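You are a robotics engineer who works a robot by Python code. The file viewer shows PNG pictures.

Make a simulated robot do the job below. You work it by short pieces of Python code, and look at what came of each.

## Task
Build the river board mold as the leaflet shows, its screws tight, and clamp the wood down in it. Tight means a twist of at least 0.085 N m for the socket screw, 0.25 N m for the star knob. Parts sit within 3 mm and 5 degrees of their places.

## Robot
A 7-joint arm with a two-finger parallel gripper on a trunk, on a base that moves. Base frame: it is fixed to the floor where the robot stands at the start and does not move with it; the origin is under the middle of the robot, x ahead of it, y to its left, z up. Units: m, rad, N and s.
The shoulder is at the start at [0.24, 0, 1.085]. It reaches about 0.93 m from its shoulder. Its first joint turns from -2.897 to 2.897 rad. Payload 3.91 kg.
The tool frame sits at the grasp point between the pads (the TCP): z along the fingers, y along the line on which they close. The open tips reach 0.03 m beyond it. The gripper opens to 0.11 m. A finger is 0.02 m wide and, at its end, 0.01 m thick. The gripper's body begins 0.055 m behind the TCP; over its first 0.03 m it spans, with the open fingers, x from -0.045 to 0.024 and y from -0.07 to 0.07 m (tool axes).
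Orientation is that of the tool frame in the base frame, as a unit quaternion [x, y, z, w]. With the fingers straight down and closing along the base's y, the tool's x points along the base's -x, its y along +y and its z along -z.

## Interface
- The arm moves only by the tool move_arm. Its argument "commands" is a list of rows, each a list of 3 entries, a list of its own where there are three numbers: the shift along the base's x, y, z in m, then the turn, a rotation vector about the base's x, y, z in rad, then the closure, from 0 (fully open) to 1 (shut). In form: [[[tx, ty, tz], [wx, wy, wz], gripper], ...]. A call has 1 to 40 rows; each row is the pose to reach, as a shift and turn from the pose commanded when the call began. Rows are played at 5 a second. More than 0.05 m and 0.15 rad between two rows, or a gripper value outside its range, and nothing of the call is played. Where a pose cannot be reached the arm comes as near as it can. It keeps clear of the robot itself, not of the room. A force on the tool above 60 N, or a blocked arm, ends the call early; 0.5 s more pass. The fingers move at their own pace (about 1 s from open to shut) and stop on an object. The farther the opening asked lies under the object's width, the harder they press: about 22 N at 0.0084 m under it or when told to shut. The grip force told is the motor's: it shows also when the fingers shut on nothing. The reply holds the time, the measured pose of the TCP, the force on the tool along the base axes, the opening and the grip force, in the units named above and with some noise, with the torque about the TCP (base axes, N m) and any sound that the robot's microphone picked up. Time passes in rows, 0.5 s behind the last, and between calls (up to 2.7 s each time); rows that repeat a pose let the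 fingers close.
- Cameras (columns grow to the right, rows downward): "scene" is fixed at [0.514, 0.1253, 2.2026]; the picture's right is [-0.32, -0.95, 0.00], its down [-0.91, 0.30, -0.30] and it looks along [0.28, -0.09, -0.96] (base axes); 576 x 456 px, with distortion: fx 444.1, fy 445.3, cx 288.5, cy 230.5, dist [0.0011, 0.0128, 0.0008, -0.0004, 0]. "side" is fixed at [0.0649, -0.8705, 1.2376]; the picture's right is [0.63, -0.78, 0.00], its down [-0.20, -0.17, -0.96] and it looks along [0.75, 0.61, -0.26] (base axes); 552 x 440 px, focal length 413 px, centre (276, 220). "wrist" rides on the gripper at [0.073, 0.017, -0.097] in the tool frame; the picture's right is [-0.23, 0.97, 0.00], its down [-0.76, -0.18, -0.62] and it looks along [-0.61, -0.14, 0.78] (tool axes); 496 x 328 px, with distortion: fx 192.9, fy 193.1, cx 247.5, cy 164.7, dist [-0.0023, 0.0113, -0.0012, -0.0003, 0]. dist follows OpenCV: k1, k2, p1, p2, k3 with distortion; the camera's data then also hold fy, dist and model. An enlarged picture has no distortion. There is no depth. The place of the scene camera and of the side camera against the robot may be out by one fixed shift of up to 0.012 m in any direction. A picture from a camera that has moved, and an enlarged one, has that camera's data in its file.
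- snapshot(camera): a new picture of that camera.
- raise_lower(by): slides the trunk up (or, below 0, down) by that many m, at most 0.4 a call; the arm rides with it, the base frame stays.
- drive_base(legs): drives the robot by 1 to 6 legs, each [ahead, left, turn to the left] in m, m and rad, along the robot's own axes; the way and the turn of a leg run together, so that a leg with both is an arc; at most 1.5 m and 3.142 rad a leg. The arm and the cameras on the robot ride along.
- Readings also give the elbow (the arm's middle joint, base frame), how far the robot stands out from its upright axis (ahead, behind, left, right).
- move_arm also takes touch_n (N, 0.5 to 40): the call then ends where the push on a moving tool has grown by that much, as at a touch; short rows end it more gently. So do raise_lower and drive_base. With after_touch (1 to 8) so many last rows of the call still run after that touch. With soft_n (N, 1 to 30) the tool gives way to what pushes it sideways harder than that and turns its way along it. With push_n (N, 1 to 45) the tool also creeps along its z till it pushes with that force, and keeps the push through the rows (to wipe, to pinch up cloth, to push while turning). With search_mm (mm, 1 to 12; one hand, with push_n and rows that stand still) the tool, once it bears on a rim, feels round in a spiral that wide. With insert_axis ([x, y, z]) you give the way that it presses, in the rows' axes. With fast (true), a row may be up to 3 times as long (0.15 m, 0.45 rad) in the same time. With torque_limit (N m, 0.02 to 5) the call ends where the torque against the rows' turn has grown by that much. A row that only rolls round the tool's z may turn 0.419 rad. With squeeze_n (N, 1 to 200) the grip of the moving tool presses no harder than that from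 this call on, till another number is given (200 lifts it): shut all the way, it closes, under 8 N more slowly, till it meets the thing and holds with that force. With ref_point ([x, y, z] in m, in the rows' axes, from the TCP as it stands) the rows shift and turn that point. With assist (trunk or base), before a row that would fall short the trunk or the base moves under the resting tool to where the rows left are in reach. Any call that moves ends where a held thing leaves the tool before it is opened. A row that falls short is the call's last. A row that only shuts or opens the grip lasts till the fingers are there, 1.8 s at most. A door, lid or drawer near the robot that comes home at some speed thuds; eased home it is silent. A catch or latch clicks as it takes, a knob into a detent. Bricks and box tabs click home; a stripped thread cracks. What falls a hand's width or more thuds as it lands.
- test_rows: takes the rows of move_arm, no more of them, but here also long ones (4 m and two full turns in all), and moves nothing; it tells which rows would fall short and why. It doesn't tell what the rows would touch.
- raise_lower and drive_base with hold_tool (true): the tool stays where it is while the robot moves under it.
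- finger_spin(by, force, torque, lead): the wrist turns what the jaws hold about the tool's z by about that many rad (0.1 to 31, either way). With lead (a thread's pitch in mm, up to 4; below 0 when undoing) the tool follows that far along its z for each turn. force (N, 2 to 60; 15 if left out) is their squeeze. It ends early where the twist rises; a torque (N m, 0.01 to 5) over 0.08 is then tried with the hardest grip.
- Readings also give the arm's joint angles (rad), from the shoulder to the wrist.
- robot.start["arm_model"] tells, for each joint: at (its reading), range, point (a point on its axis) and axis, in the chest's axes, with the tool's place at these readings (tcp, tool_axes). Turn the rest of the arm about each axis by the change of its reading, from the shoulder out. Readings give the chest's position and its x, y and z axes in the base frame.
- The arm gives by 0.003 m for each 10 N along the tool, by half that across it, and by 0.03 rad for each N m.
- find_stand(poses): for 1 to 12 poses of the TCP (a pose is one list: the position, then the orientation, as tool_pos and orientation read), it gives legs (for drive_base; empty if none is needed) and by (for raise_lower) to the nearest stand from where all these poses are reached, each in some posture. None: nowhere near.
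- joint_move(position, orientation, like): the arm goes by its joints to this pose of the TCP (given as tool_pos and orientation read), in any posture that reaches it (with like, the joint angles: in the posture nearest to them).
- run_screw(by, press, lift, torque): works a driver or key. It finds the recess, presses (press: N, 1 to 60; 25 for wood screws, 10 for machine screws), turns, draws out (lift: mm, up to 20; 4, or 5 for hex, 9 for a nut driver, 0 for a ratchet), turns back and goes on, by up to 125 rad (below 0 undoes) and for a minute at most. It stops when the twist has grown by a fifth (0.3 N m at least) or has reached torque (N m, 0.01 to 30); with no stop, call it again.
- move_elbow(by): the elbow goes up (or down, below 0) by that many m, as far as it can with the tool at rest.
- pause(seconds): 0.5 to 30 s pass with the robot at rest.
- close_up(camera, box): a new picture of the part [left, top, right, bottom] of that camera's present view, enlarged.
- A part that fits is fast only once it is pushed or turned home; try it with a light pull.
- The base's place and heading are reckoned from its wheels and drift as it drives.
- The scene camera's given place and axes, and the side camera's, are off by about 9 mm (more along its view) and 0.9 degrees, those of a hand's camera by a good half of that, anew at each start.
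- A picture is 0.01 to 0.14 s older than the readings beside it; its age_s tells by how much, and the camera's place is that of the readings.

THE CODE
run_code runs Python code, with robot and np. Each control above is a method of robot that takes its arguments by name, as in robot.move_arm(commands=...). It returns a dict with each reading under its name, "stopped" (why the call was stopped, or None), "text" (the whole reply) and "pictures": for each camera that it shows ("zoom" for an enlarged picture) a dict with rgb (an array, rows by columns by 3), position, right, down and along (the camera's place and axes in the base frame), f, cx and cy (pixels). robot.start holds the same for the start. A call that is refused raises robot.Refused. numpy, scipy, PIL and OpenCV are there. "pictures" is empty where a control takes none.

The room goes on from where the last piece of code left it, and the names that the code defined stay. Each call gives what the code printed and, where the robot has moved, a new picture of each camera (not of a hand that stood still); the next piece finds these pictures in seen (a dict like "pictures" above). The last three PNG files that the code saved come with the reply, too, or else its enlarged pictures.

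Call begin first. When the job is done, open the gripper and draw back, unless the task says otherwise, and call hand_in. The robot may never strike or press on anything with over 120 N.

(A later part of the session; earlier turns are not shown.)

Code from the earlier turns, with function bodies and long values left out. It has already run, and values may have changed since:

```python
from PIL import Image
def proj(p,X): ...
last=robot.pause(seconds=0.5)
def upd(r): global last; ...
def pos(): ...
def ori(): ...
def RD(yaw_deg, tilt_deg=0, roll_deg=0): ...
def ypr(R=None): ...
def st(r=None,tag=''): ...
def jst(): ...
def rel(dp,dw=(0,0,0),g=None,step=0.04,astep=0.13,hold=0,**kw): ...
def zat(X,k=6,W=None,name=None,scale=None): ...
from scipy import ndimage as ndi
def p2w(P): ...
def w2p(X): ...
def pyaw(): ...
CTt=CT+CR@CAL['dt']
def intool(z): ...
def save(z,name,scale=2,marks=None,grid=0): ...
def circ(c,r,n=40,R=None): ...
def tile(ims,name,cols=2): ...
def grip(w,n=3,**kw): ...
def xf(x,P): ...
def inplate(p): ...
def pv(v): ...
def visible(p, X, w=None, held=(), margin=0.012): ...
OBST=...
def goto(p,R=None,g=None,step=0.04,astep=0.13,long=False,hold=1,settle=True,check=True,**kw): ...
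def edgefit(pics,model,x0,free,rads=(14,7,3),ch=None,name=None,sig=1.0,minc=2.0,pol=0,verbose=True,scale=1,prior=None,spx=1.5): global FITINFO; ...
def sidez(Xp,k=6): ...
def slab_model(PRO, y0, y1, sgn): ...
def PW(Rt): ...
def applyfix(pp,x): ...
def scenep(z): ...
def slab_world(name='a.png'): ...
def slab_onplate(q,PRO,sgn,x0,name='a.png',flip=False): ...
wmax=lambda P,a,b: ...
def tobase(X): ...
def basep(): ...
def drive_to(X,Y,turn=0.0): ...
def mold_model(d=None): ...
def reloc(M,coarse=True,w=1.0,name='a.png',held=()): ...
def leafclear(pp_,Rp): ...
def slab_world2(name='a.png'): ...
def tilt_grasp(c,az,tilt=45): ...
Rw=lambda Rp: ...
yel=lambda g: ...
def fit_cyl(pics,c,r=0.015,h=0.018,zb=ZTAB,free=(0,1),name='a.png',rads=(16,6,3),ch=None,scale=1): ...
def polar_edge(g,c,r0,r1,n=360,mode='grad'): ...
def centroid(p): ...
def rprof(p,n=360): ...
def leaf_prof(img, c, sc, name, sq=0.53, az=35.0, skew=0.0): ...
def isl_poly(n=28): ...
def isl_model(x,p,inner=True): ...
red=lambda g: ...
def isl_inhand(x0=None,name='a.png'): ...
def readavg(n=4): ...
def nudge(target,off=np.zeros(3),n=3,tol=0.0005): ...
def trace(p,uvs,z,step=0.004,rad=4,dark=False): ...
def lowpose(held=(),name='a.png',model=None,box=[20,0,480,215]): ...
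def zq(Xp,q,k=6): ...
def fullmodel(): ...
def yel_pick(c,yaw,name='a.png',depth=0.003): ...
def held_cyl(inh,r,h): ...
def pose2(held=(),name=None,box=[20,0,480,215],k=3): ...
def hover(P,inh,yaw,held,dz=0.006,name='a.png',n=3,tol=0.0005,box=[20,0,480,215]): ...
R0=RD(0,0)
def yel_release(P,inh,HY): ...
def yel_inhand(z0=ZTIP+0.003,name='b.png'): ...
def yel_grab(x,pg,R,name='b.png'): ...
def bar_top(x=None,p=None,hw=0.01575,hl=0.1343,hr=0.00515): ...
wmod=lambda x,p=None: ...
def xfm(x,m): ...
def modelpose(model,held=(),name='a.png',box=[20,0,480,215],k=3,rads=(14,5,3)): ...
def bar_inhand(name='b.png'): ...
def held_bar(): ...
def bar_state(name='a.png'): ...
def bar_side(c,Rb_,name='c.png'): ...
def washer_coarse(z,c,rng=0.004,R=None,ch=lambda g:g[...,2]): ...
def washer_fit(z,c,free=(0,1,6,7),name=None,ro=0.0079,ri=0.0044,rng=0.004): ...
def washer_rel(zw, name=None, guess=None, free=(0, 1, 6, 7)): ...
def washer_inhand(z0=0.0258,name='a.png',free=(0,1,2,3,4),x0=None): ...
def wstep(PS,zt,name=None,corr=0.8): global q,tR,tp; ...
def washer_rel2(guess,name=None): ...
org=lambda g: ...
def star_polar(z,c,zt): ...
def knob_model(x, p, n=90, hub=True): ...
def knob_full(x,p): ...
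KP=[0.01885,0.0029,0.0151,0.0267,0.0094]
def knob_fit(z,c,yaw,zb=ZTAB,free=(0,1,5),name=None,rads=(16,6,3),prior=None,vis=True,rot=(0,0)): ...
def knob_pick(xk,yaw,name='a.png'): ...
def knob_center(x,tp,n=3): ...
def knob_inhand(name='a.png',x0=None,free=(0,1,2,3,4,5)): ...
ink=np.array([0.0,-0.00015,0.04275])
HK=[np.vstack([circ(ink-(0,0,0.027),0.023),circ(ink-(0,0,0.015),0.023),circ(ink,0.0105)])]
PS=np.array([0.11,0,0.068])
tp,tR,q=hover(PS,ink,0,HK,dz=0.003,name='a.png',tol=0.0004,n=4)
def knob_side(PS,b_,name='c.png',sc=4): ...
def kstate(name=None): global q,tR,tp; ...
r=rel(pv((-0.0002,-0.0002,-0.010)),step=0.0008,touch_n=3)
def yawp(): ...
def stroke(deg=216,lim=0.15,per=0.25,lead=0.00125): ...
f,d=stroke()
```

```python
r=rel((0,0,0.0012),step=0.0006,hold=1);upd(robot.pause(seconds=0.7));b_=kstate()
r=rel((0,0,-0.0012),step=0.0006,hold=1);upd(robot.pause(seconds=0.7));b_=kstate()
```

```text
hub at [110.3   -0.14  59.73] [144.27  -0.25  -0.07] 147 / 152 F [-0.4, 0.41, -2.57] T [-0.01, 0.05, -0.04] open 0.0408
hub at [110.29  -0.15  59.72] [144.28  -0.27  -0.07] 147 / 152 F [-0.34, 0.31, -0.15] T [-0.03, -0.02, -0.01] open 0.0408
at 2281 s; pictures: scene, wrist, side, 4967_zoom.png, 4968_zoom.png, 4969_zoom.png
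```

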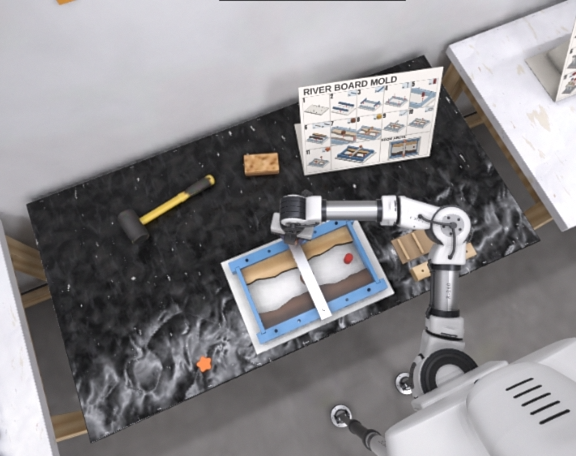

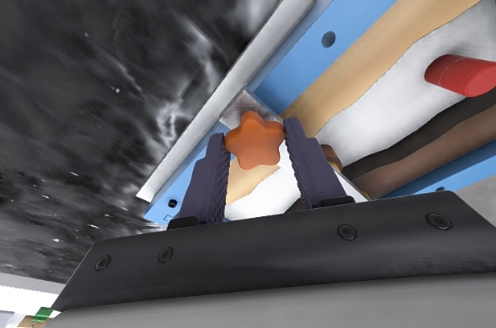

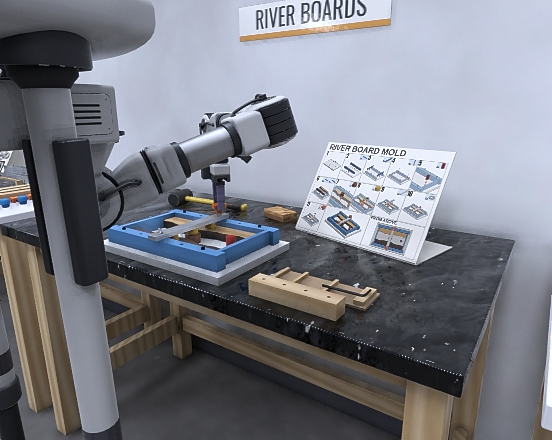

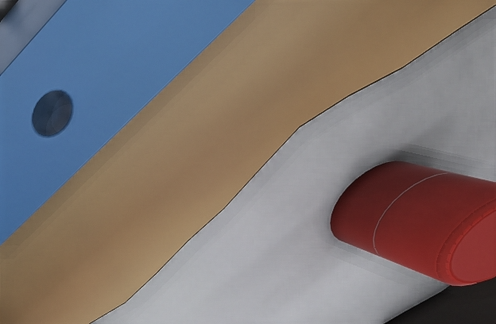

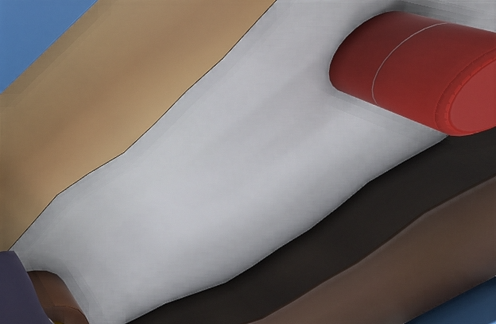

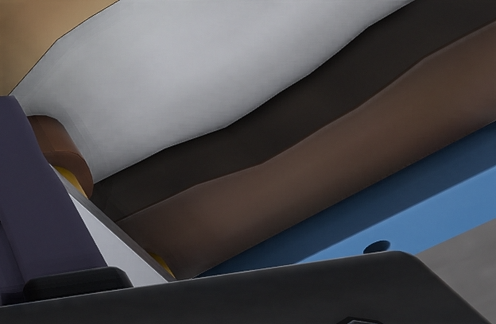

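```python
def knob_rel(name=None):
    # knob pose in the tool frame with open fingers (axis assumed along the tool)
    z=intool(zat(pos()+ori().apply((0,0,0.022)),3));best=None
    g=ndi.gaussian_filter(org(z['rgb'].astype(np.float32)),1.5)
    for a in np.radians(np.arange(-36,36,3)):
        x0=np.r_[0,0,ink[2],np.pi,0,a];P=xf(x0,np.c_[0.0205*np.cos(np.arange(5)*2*np.pi/5),0.0205*np.sin(np.arange(5)*2*np.pi/5),np.full(5,0.021)])
        x1=np.r_[0,0,ink[2],np.pi,0,a+np.pi/5];Q=xf(x1,np.c_[0.0205*np.cos(np.arange(5)*2*np.pi/5),0.0205*np.sin(np.arange(5)*2*np.pi/5),np.full(5,0.021)])
        m=knob_model(np.r_[x0,KP],z);uv=proj(z,xf(x0,m[:,:3]));gy,gx=np.gradient(g);E=np.hypot(gx,gy)
        s=ndi.map_coordinates(ndi.maximum_filter(E,5),[uv[:,1],uv[:,0]],order=1).mean()
        if best is None or s>best[0]: best=(s,x0)
    x0=best[1];m=knob_model(np.r_[x0,KP],z);m=m[visible(z,xf(x0,m[:,:3]),margin=0.008)]
    return edgefit(z,m,x0,[0,1,2,5],ch=org,rads=(12,6,3),name=name,scale=2,prior=[0.002,0.002,0.002,0.03,0.03,0.2],verbose=False)
def knob_regrip(back,name=None):
    grip(0.054,3)
    if back: rel((0,0,0),(0,0,np.radians(back)),astep=0.35,hold=1)
    upd(robot.pause(seconds=0.5))
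    for i in range(4):
        x=knob_rel(name);e=x[:3]-np.array([0,-0.00015,0.04275]);a=(np.degrees(x[5])+36)%72-36
        print('   knob in tool',(x[:3]*1e3).round(2),round(a,1),FITINFO['inl'],'/',FITINFO['n'])
        assert FITINFO['inl']>0.7*FITINFO['n'] and np.linalg.norm(e)<0.005
        if (np.linalg.norm(e[:2])<0.0006 and abs(e[2])<0.001 and abs(a)<2) or i==3: break
        rel(ori().apply(e*(0.9 if i==0 else 0.7)),(0,0,-np.radians(a)),astep=0.2,hold=1);upd(robot.pause(seconds=0.5))
    grip(0.0,5,squeeze_n=200)
    return x
for i in range(4):
    x=knob_regrip(d)
    f,d=stroke()
    b_=kstate()
    if f or b_[2]<0.0568: break
knob_side(PS,b_,'c.png');jst()
```

```text
knob in tool [-0.39 -0.11 43.35] -0.3 88 / 88
stroke 216.5 F [3.29, -0.62, 0.34] T [-0.02, -0.03, 0.06] open 0.041 | None 
hub at [110.51  -0.49  59.29] [143.58  -0.29   0.08] 142 / 149 F [3.29, -0.62, 0.34] T [-0.02, -0.03, 0.06] open 0.041
   knob in tool [ 0.21 -0.8  43.37] 0.5 88 / 88
   knob in tool [-0.27  0.1  42.39] 0.0 88 / 88
stroke 216.2 F [2.79, 0.61, 0.08] T [0.0, 0.03, 0.03] open 0.0406 | None 
hub at [110.35  -0.31  57.41] [143.77  -0.26   0.01] 142 / 147 F [2.79, 0.61, 0.08] T [0.0, 0.03, 0.03] open 0.0406
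   knob in tool [-0.26  0.2  42.67] 0.3 88 / 88
stroke 216.3 F [2.95, -0.34, 0.6] T [0.0, 0.03, 0.02] open 0.0408 | None 
hub at [110.4   -0.41  57.08] [143.91  -0.42   0.28] 143 / 147 F [2.95, -0.34, 0.6] T [0.0, 0.03, 0.02] open 0.0408
   knob in tool [ 0.25  0.24 42.59] 0.8 88 / 88
stroke 216.0 F [3.69, 2.98, 0.85] T [-0.01, 0.04, 0.05] open 0.0406 | None 
hub at [109.84  -0.15  56.17] [144.49  -0.22   0.26] 143 / 149 F [3.69, 2.98, 0.85] T [-0.01, 0.04, 0.05] open 0.0406
q [0.599, 1.868, -1.592, 1.737, -1.283, 1.508, 1.765] elbow [0.7061, -0.3406, 1.197] base [0.149, -0.2264, 0.085] trunk [-0.608, 0.075]
at 2323 s; pictures: scene, wrist, side, c.png
```

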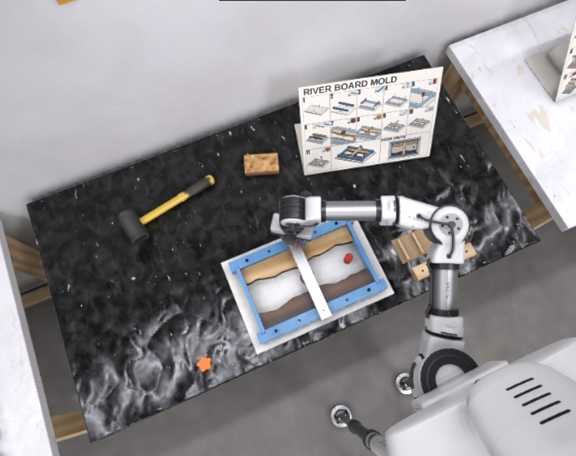

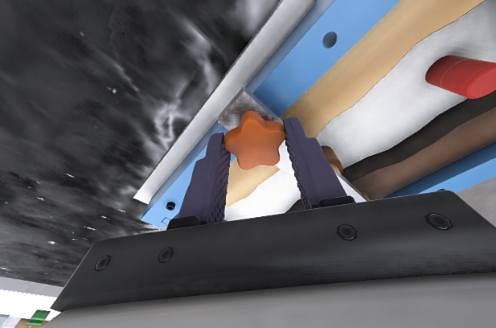

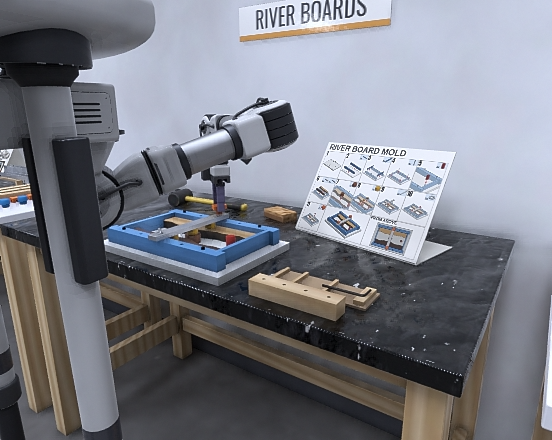

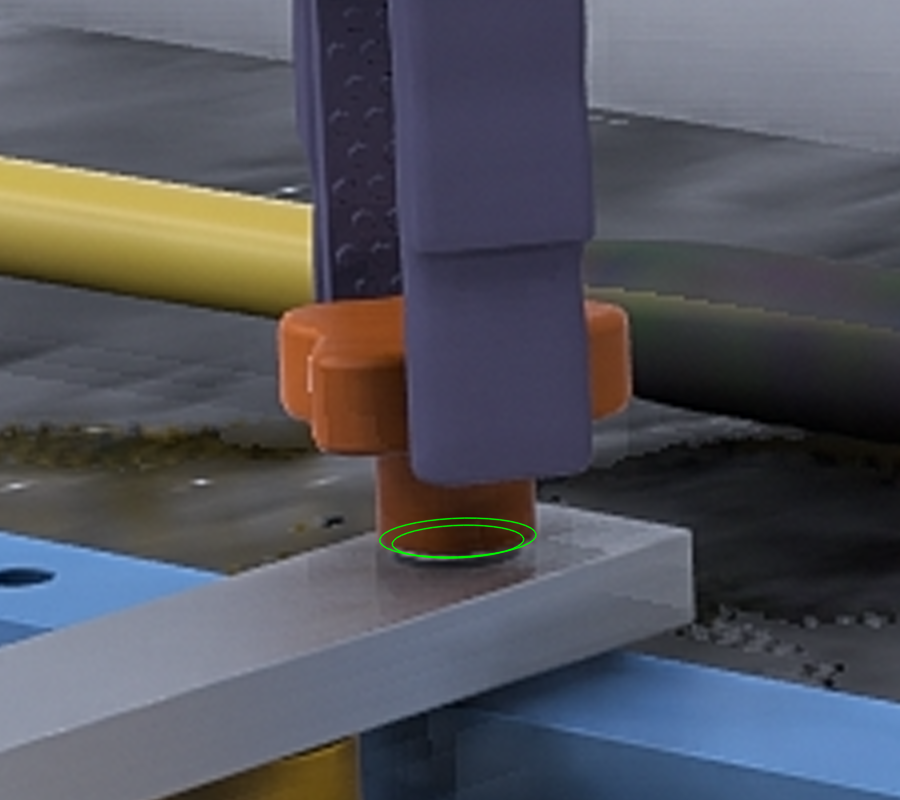

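```python
grip(0.058,3)
rel((0,0,0.06),step=0.015,hold=1)
rel((0,0,0),(0,0,np.radians(150)),astep=0.3,hold=1);jst()
OBST.append(((0.087,-0.023,0.070),(0.133,0.023,0.084)));OBST.append(((0.1,-0.01,0.054),(0.12,0.01,0.07)))
ck=np.array([-0.108,0.367])
goto(p2w((0.0,0.25,0.17)),Rw(RD(-40,0)))
Rv=RD(-60,-22);tp=np.array([ck[0],ck[1],0.205])-Rv.apply(CTt);print(tp)
goto(p2w(tp),Rw(Rv));jst();st();print(w2p(last['elbow']))
K2=inplate(zat(p2w((ck[0],ck[1],0.008)),4))
cc,R_,F=star_polar(K2,ck,0.0045);print(cc,R_.mean(),abs(F[5]),np.degrees(-np.angle(F[5]))/5)
xk=knob_fit(K2,cc,-np.angle(F[5])/5,name='a.png')
```

```text
q [0.586, 1.777, -1.37, 1.689, -1.34, 1.735, -0.838] elbow [0.7145, -0.3416, 1.1765] base [0.149, -0.2264, 0.085] trunk [-0.61, 0.073]
[-0.1008  0.3341  0.0914]
q [-0.066, 1.625, -1.447, 1.684, -1.379, 1.323, -0.328] elbow [0.7405, -0.1122, 1.1187] base [0.149, -0.2264, 0.085] trunk [-0.61, 0.073]
 t 2331.7 pos [0.6324, 0.3025, 0.973] ypr [-55.93 -21.97  -0.18] F [0.14, -0.04, 0.17] T [0.01, 0.0, 0.03] open 0.0579 gf 0.1 | stop: None 
[-0.0201 -0.0875  0.2377]
[-0.1096  0.3643] 0.01890334811018869 0.0029007010685088946 -1.57665739081539
fit n 90 inl 90 med 0.25 t mm [-109.59  364.34  -20.2 ] rot deg [ 0.    0.   -1.55] extra [] sd [0.06 0.06 4.87]
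at 2332 s; pictures: scene, wrist, side, a.png
```

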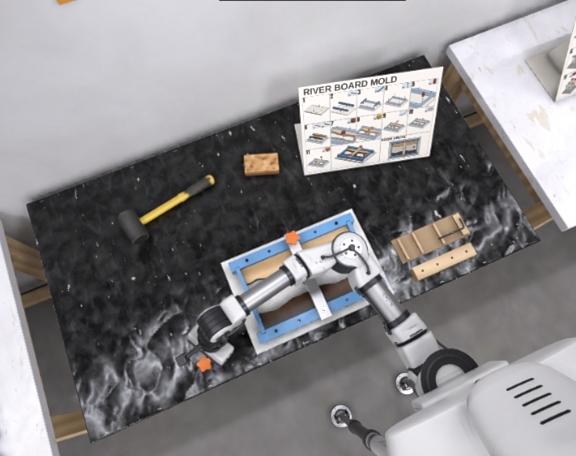

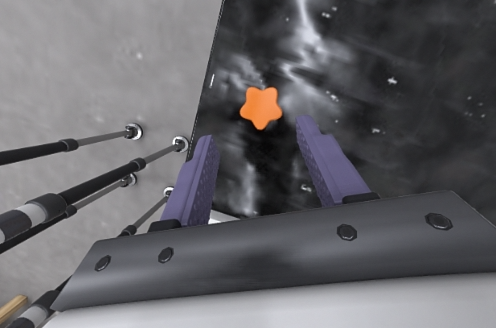

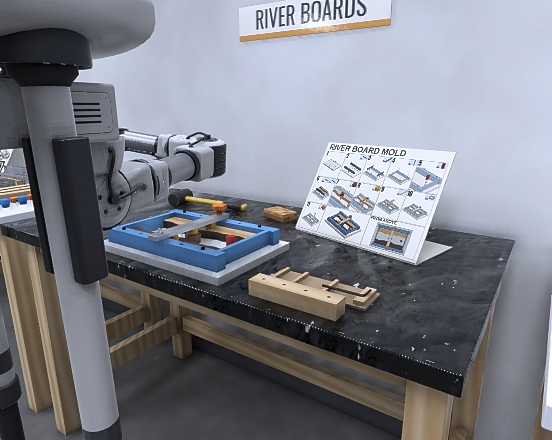

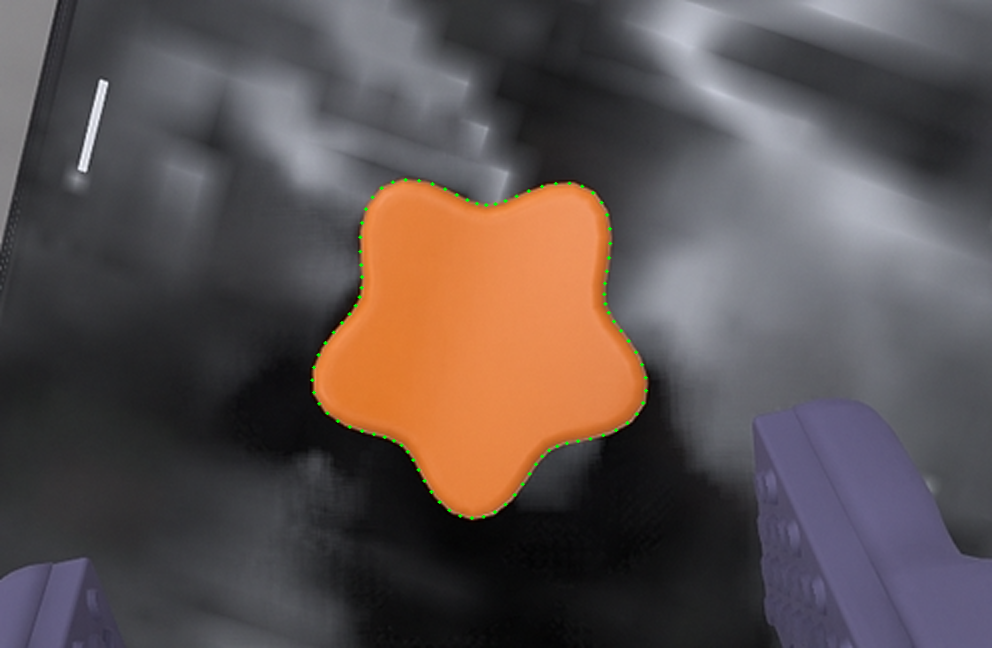

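```python
upd(robot.move_elbow(by=0.10));jst();print(w2p(last['elbow']))
x,tp,tR=knob_pick(xk,np.degrees(xk[5])+144-180);jst();print(w2p(last['elbow']))
x,tp=knob_center(x,tp)
```

```text
q [-0.072, 1.932, -1.724, 1.684, -1.056, 1.035, -0.443] elbow [0.718, -0.117, 1.215] base [0.1489, -0.2264, 0.085] trunk [-0.61, 0.073]
[-0.0429 -0.0907  0.334 ]
fit n 88 inl 88 med 0.25 t mm [-108.89  363.03  -20.2 ] rot deg [ 0.    0.   -1.29] extra [] sd [0.07 0.07 5.84]
 rel [  0.58  -2.15 -68.82] [-37.2455   0.2682   0.0654]
 t 2339.8 pos [0.6213, 0.3311, 0.9021] ypr [-33.35   0.19   0.18] F [0.23, 0.25, 0.02] T [0.01, 0.01, 0.06] open 0.0561 gf 0.1 | stop: None 
fit n 88 inl 88 med 0.24 t mm [-109.41  364.23  -20.29] rot deg [ 0.    0.   -1.41] extra [] sd [0.13 0.13 0.27 5.18]
 rel [ -0.29   0.67 -41.18] [-37.3213   0.28     0.1967]
q [-0.384, 1.854, -1.868, 1.461, -1.253, 1.321, -0.71] elbow [0.6848, -0.0161, 1.1838] base [0.149, -0.2264, 0.085] trunk [-0.61, 0.073]
[-0.0691  0.0122  0.3028]
fit n 89 inl 89 med 0.26 t mm [-109.38  364.21  -20.23] rot deg [ 0.    0.   -1.45] extra [] sd [0.13 0.13 0.27 5.23]
 rel [ -0.25   0.66 -41.12]
fit n 88 inl 88 med 0.25 t mm [-107.94  364.61  -19.96] rot deg [ 0.    0.   -1.26] extra [] sd [0.13 0.13 0.27 5.33]
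 rel [  0.76   0.25 -41.14]
fit n 89 inl 89 med 0.24 t mm [-107.96  364.6   -19.98] rot deg [ 0.    0.   -1.24] extra [] sd [0.13 0.14 0.28 5.34]
 rel [  0.74   0.25 -41.16]
at 2343 s; pictures: scene, wrist, side, a.png
```

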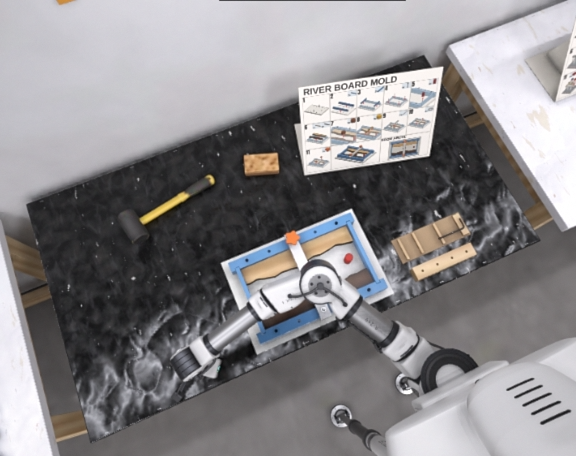

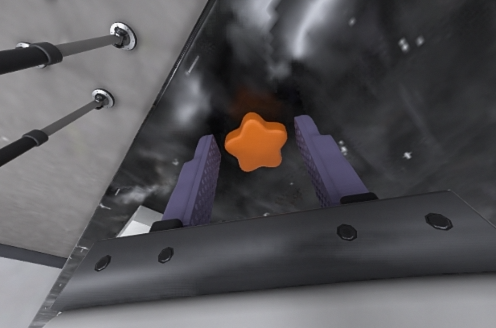

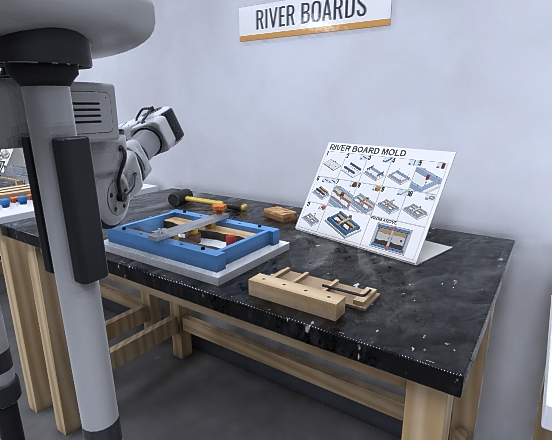

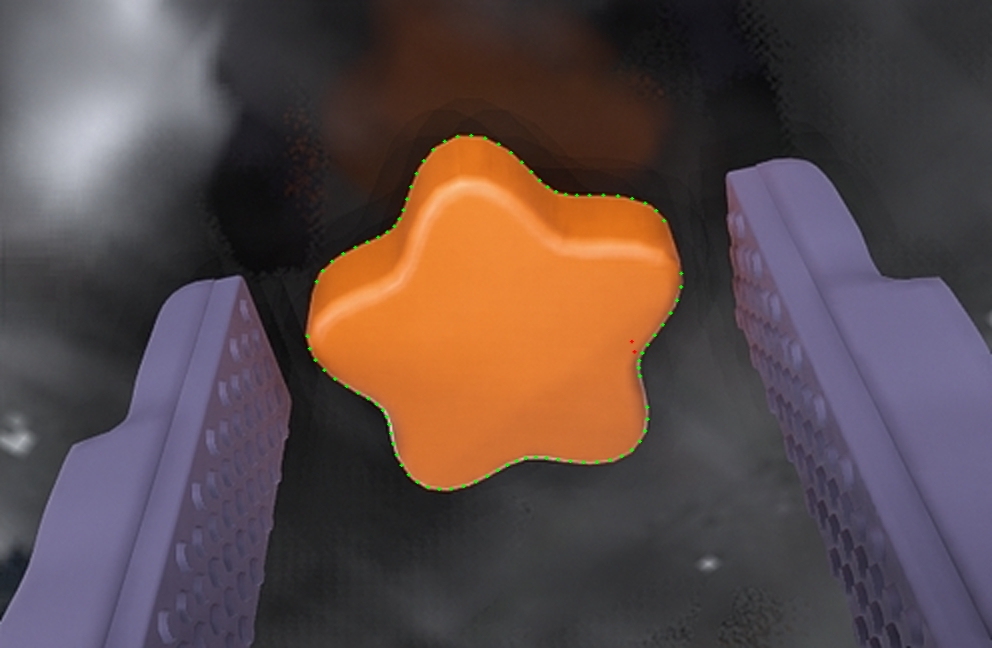

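```python
grip(0.046,3);grip(0.0,6,squeeze_n=7);st();grip(0.0,4,squeeze_n=200);st()
rel((0,0,0.03),step=0.008,hold=1);upd(robot.pause(seconds=0.5));st()
xi=knob_inhand('b.png');xi2=knob_inhand(None,x0=[0,0,0.0412,np.pi,0,0],free=(0,1,2,5))
assert abs(xi[3]-np.pi)<0.03 and abs(xi[4])<0.035 and 0.039<last['opening']<0.043
ink=xi2[:3].copy();HK=[np.vstack([circ(ink-(0,0,0.027),0.023),circ(ink-(0,0,0.015),0.023),circ(ink,0.0105)])]
PS=np.array([-0.11,0,0.068])
goto(p2w((-0.10,0.35,0.17)),Rw(RD(-30,0)),step=0.025)
goto(p2w((-0.10,0.02,0.17)),Rw(R0),step=0.035);jst()
goto(p2w(PS+(0,0,0.008)-R0.apply(ink)),Rw(R0),step=0.012,touch_n=3);st();jst()
tp,tR,q=hover(PS,ink,0,HK,dz=0.003,name='a.png',tol=0.0004,n=4)
knob_side(PS,tp+tR.apply(ink));
```

```text
t 2346.0 pos [0.6206, 0.3323, 0.9028] ypr [-33.35   0.19   0.18] F [-0.07, -0.13, -0.03] T [0.04, 0.01, -0.04] open 0.0414 gf 6.2 | stop: None 
 t 2346.9 pos [0.6206, 0.3323, 0.9028] ypr [-33.35   0.19   0.18] F [0.06, -0.3, 0.13] T [-0.02, 0.01, 0.01] open 0.0409 gf 20.8 | stop: None 
 t 2348.6 pos [0.6205, 0.3319, 0.9307] ypr [-33.25   0.33   0.1 ] F [-0.39, 0.15, -0.34] T [-0.02, 0.04, 0.0] open 0.0409 gf 21.0 | stop: None 
fit n 73 inl 73 med 0.23 t mm [-0.98 -0.14 41.43] rot deg [179.83  -0.74   0.12] extra [] sd [ 0.49  0.39  0.39 18.49 15.7   8.88]
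fit n 72 inl 71 med 0.25 t mm [-0.55 -0.18 41.12] rot deg [180.     0.     0.17] extra [] sd [0.19 0.08 0.31 5.9 ]
q [0.642, 1.775, -1.169, 2.276, -1.15, 1.733, -1.412] elbow [0.7037, -0.3634, 1.1777] base [0.149, -0.2264, 0.085] trunk [-0.61, 0.073]
 t 2357.2 pos [0.6445, -0.0314, 0.9977] ypr [ 4.36 -0.   -0.11] F [0.45, 0.21, -0.47] T [-0.02, 0.0, -0.01] open 0.0409 gf 21.2 | stop: None 
q [0.714, 1.703, -1.255, 2.4, -1.246, 1.682, -1.405] elbow [0.6966, -0.3852, 1.1547] base [0.149, -0.2264, 0.085] trunk [-0.61, 0.073]
  at [-111.13    1.04   76.65] [ 0.49  0.12 -0.02] 207 / 217 [0.12 0.17 0.16]
  at [-110.43   -0.55   71.22] [0.49 0.1  0.01] 204 / 213 [0.13 0.17 0.15]
  at [-110.04    0.4    71.14] [0.5  0.12 0.  ] 201 / 208 [0.13 0.17 0.16]
  at [-110.05    0.37   71.16] [0.5  0.11 0.01] 197 / 204 [0.13 0.17 0.16]
at 2360 s; pictures: scene, wrist, side, b.png, a.png, c.png
```

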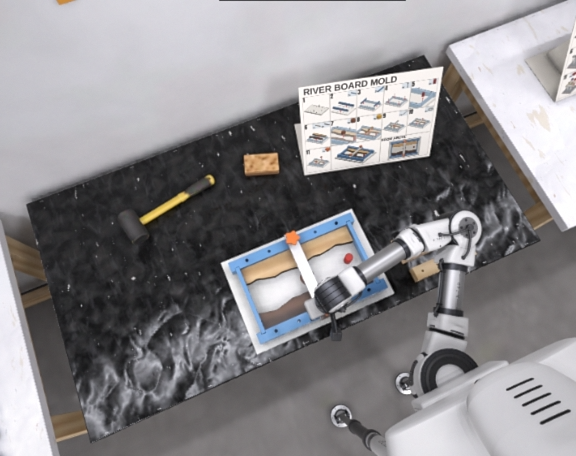

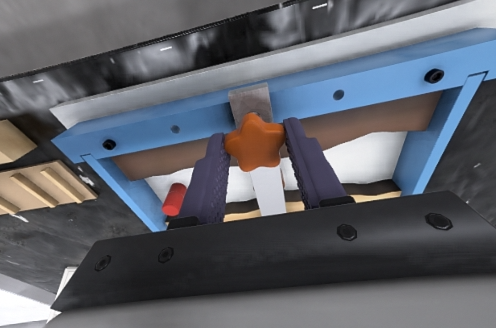

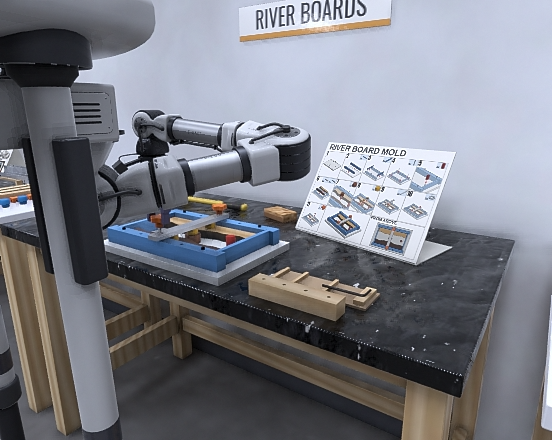

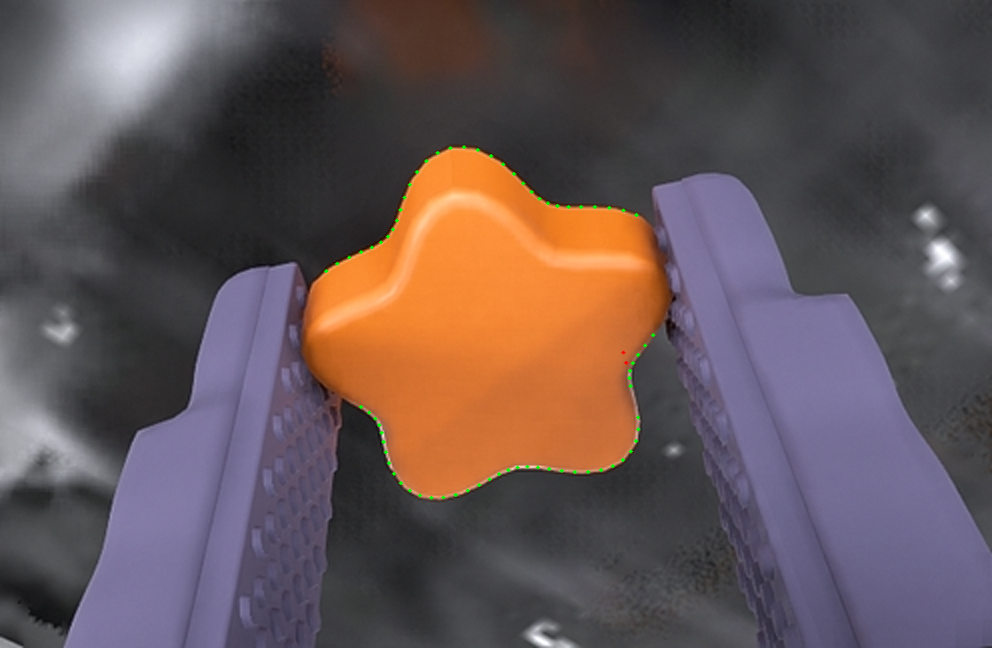

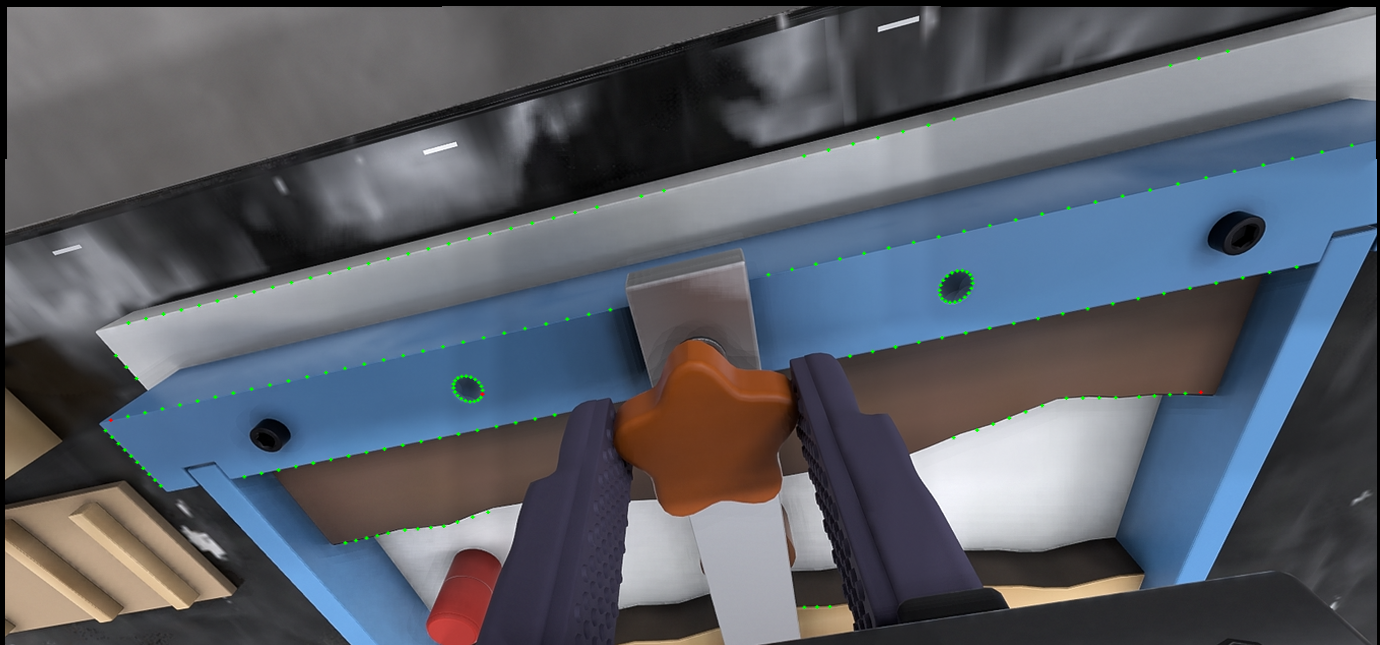

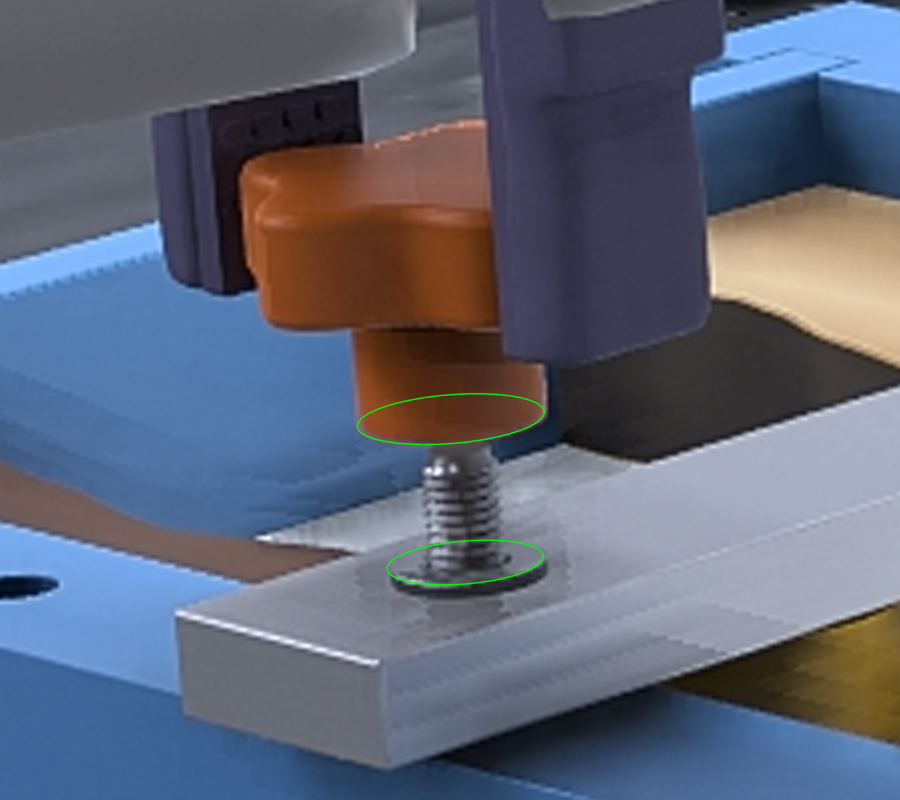

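```python
r=rel(pv((0,-0.0003,-0.012)),step=0.0008,touch_n=3);upd(robot.pause(seconds=0.7));print(r['stopped'])
b_=kstate()
assert b_[2]<0.063
for i in range(4):
    rel((0,0,-0.0004),hold=1);upd(robot.pause(seconds=0.7));print(last['mean force'])
    if last['mean force'][2]>1.0: break
b_=kstate()
def stroke(deg=216,lim=0.15,per=0.25,lead=0.00125,ref=None):
    kw={} if ref is None else dict(ref_point=[float(a) for a in ori().apply((ref[0],ref[1],0))])
    y0=yawp();r=rel((0,0,-lead*deg/360),(0,0,-np.radians(deg)),astep=per,torque_limit=lim,**kw)
    txt=r['text'];upd(robot.pause(seconds=0.6));d=(y0-yawp()-deg/2+180)%360-180+deg/2
    print('stroke',round(d,1),'F',last['mean force'],'T',last['torque'],'open',last['opening'],'|',r['stopped'],r.get('sound',''))
    if 'crack' in txt or 'sound' in txt or 'click' in txt: print(txt)
    return bool(r['stopped']),d
f,d=stroke(ref=ink);jst();b_=kstate()
r=rel((0,0,0.0012),step=0.0006,hold=1);upd(robot.pause(seconds=0.7));b_=kstate()
r=rel((0,0,-0.0012),step=0.0006,hold=1);upd(robot.pause(seconds=0.7));b_=kstate('c.png')
```

```text
stopped in row 16: the force on the tool changed by as much as was asked; the commanded pose now lies on the row's line, as far along as the tool got
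hub at [-110.17   -0.36   60.24] [0.52 0.02 0.04] 182 / 196 F [-2.76, 0.42, -0.08] T [-0.03, 0.07, 0.01] open 0.0409
[-3.58, 0.73, -0.13]
[-3.24, 0.67, 2.47]
hub at [-110.16   -0.34   60.22] [0.52 0.01 0.04] 186 / 200 F [-3.24, 0.67, 2.47] T [0.03, 0.06, -0.01] open 0.0409
stroke 216.0 F [-3.21, 0.47, 2.93] T [0.0, -0.01, 0.06] open 0.0409 | None 
q [0.777, 1.895, -1.377, 2.414, -1.213, 1.454, 2.29] elbow [0.6738, -0.3946, 1.2138] base [0.1489, -0.2264, 0.085] trunk [-0.609, 0.073]
hub at [-109.94   -0.02   59.37] [144.39   0.04   0.13] 80 / 90 F [-3.21, 0.47, 2.93] T [0.0, -0.01, 0.06] open 0.0409
hub at [-109.95   -0.02   59.4 ] [144.39   0.08   0.12] 80 / 91 F [-2.83, 2.06, -3.01] T [0.02, -0.01, 0.04] open 0.0409
hub at [-109.96    0.03   59.42] [144.38   0.09   0.12] 80 / 91 F [-3.11, 1.27, -0.1] T [0.03, 0.02, 0.02] open 0.0409
at 2375 s; pictures: scene, wrist, side, c.png
```

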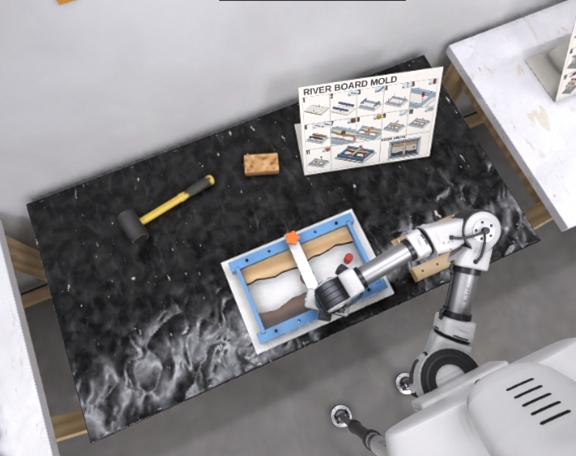

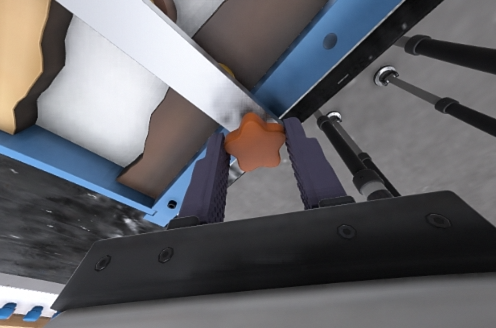

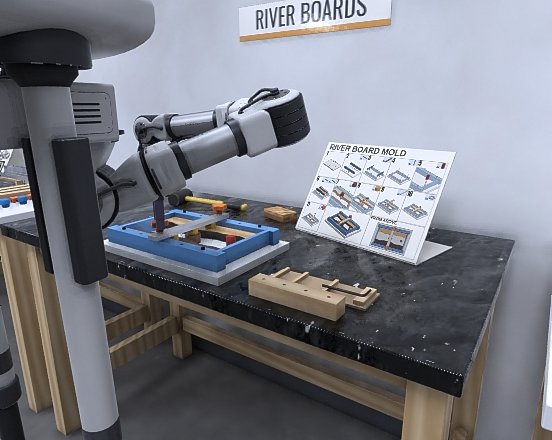

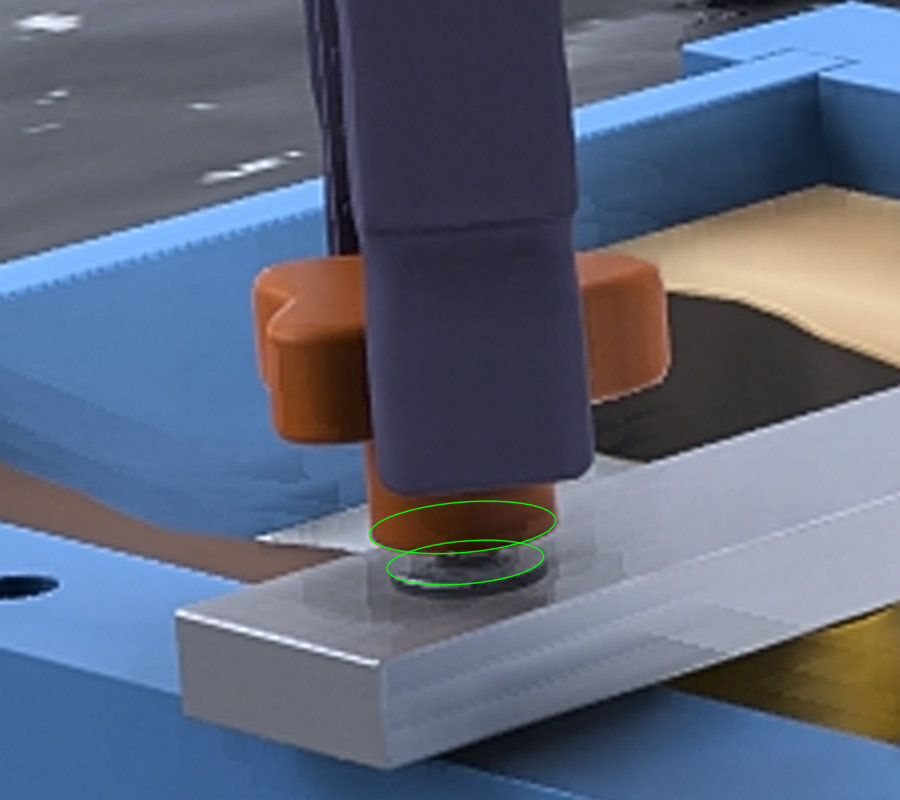

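```python
ink=np.array([0.0,-0.00015,0.04275]);HK=[np.vstack([circ(ink-(0,0,0.027),0.023),circ(ink-(0,0,0.015),0.023),circ(ink,0.0105)])]
for i in range(4):
    x=knob_regrip(d)
    f,d=stroke(ref=x[:3])
    b_=kstate();print('   true hub z',round((tp[2]-x[2])*1e3,2))
    if f: break
knob_side(PS,b_,'c.png');jst()
```

```text
knob in tool [ 1.27  1.08 41.14] 0.5 83 / 88
   knob in tool [ 0.35 -0.36 42.59] -0.0 86 / 89
stroke 216.5 F [1.09, 2.85, 0.17] T [-0.07, 0.0, 0.06] open 0.0409 | None 
hub at [-110.52    0.14   57.65] [143.53   0.07  -0.13] 101 / 112 F [1.09, 2.85, 0.17] T [-0.07, 0.0, 0.06] open 0.0409
   true hub z 57.81
   knob in tool [-0.33  0.58 43.05] 0.8 85 / 88
   knob in tool [-0.23  0.26 42.59] -0.0 87 / 88
stroke 216.3 F [1.78, -4.82, 3.12] T [-0.02, 0.01, 0.03] open 0.041 | None 
hub at [-110.05   -0.03   56.8 ] [143.35  -0.05  -0.15] 95 / 109 F [1.78, -4.82, 3.12] T [-0.02, 0.01, 0.03] open 0.041
   true hub z 56.96
   knob in tool [ 0.29 -0.52 42.84] 0.7 86 / 88
stroke 216.2 F [0.11, 0.35, 3.39] T [-0.01, 0.02, 0.02] open 0.0409 | None 
hub at [-110.44    0.21   56.53] [143.63   0.18   0.06] 85 / 97 F [0.11, 0.35, 3.39] T [-0.01, 0.02, 0.02] open 0.0409
   true hub z 56.44
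   knob in tool [-0.02  0.69 41.64] 1.3 85 / 88
   knob in tool [ 0.32 -0.31 42.74] -0.0 85 / 88
stroke 216.2 F [3.26, -0.43, -0.34] T [0.0, -0.01, 0.03] open 0.0407 | None 
hub at [-110.48    0.29   55.57] [142.44   0.04  -0.04] 96 / 109 F [3.26, -0.43, -0.34] T [0.0, -0.01, 0.03] open 0.0407
   true hub z 55.57
q [0.766, 1.861, -1.368, 2.419, -1.23, 1.482, 2.342] elbow [0.6768, -0.3928, 1.205] base [0.149, -0.2264, 0.085] trunk [-0.609, 0.073]
at 2420 s; pictures: scene, wrist, side, c.png
```

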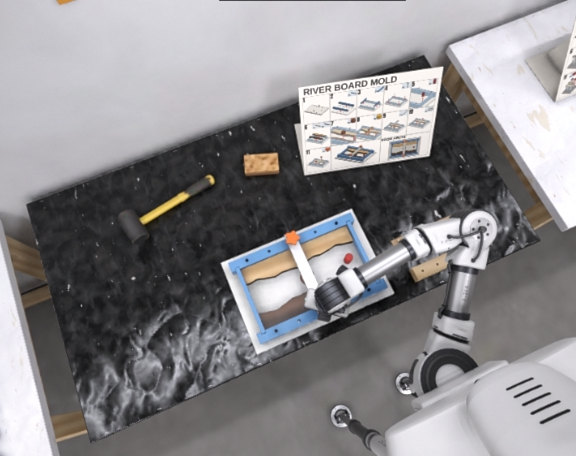

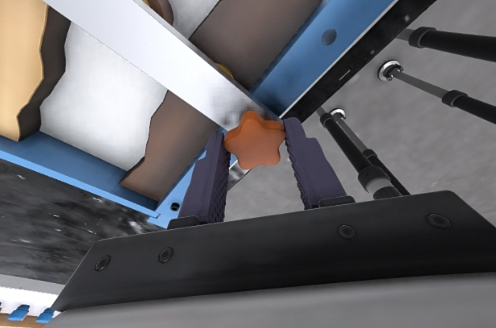

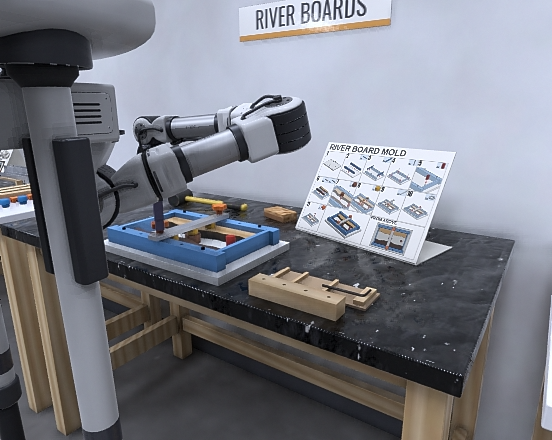

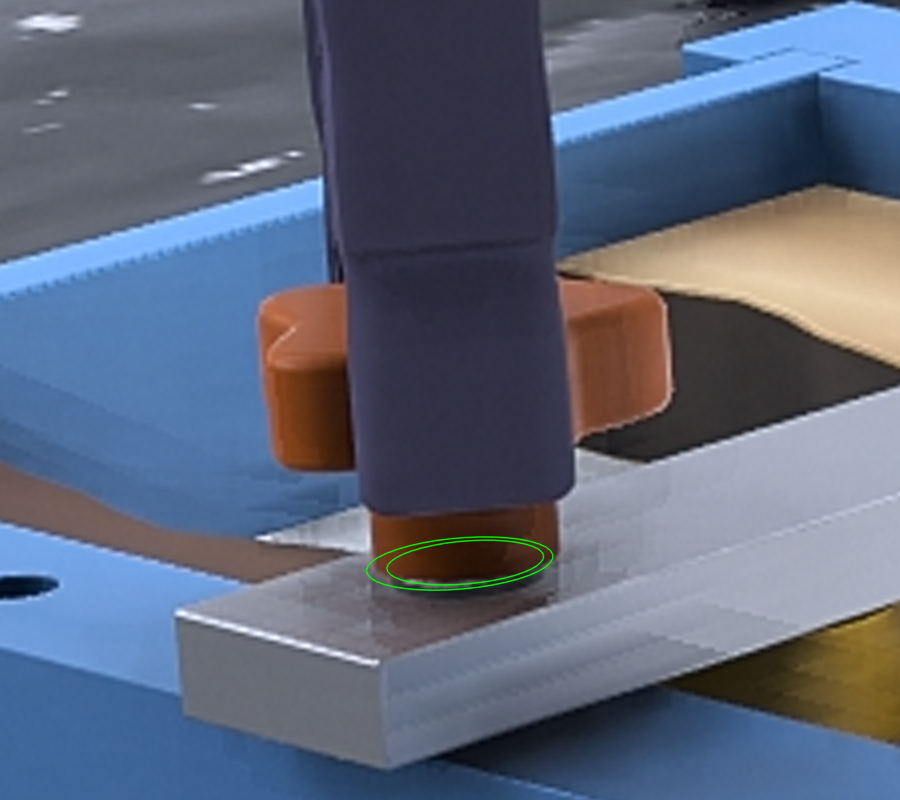

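```python
def both_side(name='c.png'):
    ims=[]
    for X in (-0.11,0.11):
        P_=np.array([X,0,0.058]);z=sidez(P_,6);im=save(z,None,scale=5);u,v=(proj(z,P_)[0]*5).astype(int);ims.append(im[max(0,v-400):v+350,max(0,u-400):u+400])
    tile(ims,name,2);return ims
BS0=both_side('b.png')
tot=0
for i in range(3):
    x=knob_regrip(d)
    f,d=stroke(144,lim=0.10,per=0.1,ref=x[:3]);tot+=d
    if f: break
print('total',tot);BS1=both_side()
```

```text
knob in tool [-0.95 -0.52 43.46] 0.4 88 / 89
   knob in tool [-0.04 -0.14 42.55] -0.1 85 / 88
stroke 144.1 F [1.05, 3.72, 0.12] T [-0.02, 0.02, 0.04] open 0.0409 | None 
   knob in tool [ 0.02  0.87 42.17] 0.4 86 / 88
   knob in tool [-0.5  -0.44 42.22] -0.2 87 / 89
stroke 143.9 F [-0.46, -0.09, -0.22] T [-0.03, -0.03, -0.03] open 0.0408 | None 
   knob in tool [ 1.53 -0.53 43.03] -0.3 86 / 90
   knob in tool [ 0.26  0.06 42.96] 0.2 85 / 89
stroke 83.2 F [0.52, 0.3, 0.13] T [0.02, 0.04, -0.02] open 0.0411 | stopped in row 16: the torque grew by the amount asked; the commanded pose is now the measured one 
total 371.1790906931432
at 2459 s; pictures: scene, wrist, side, b.png, c.png
```

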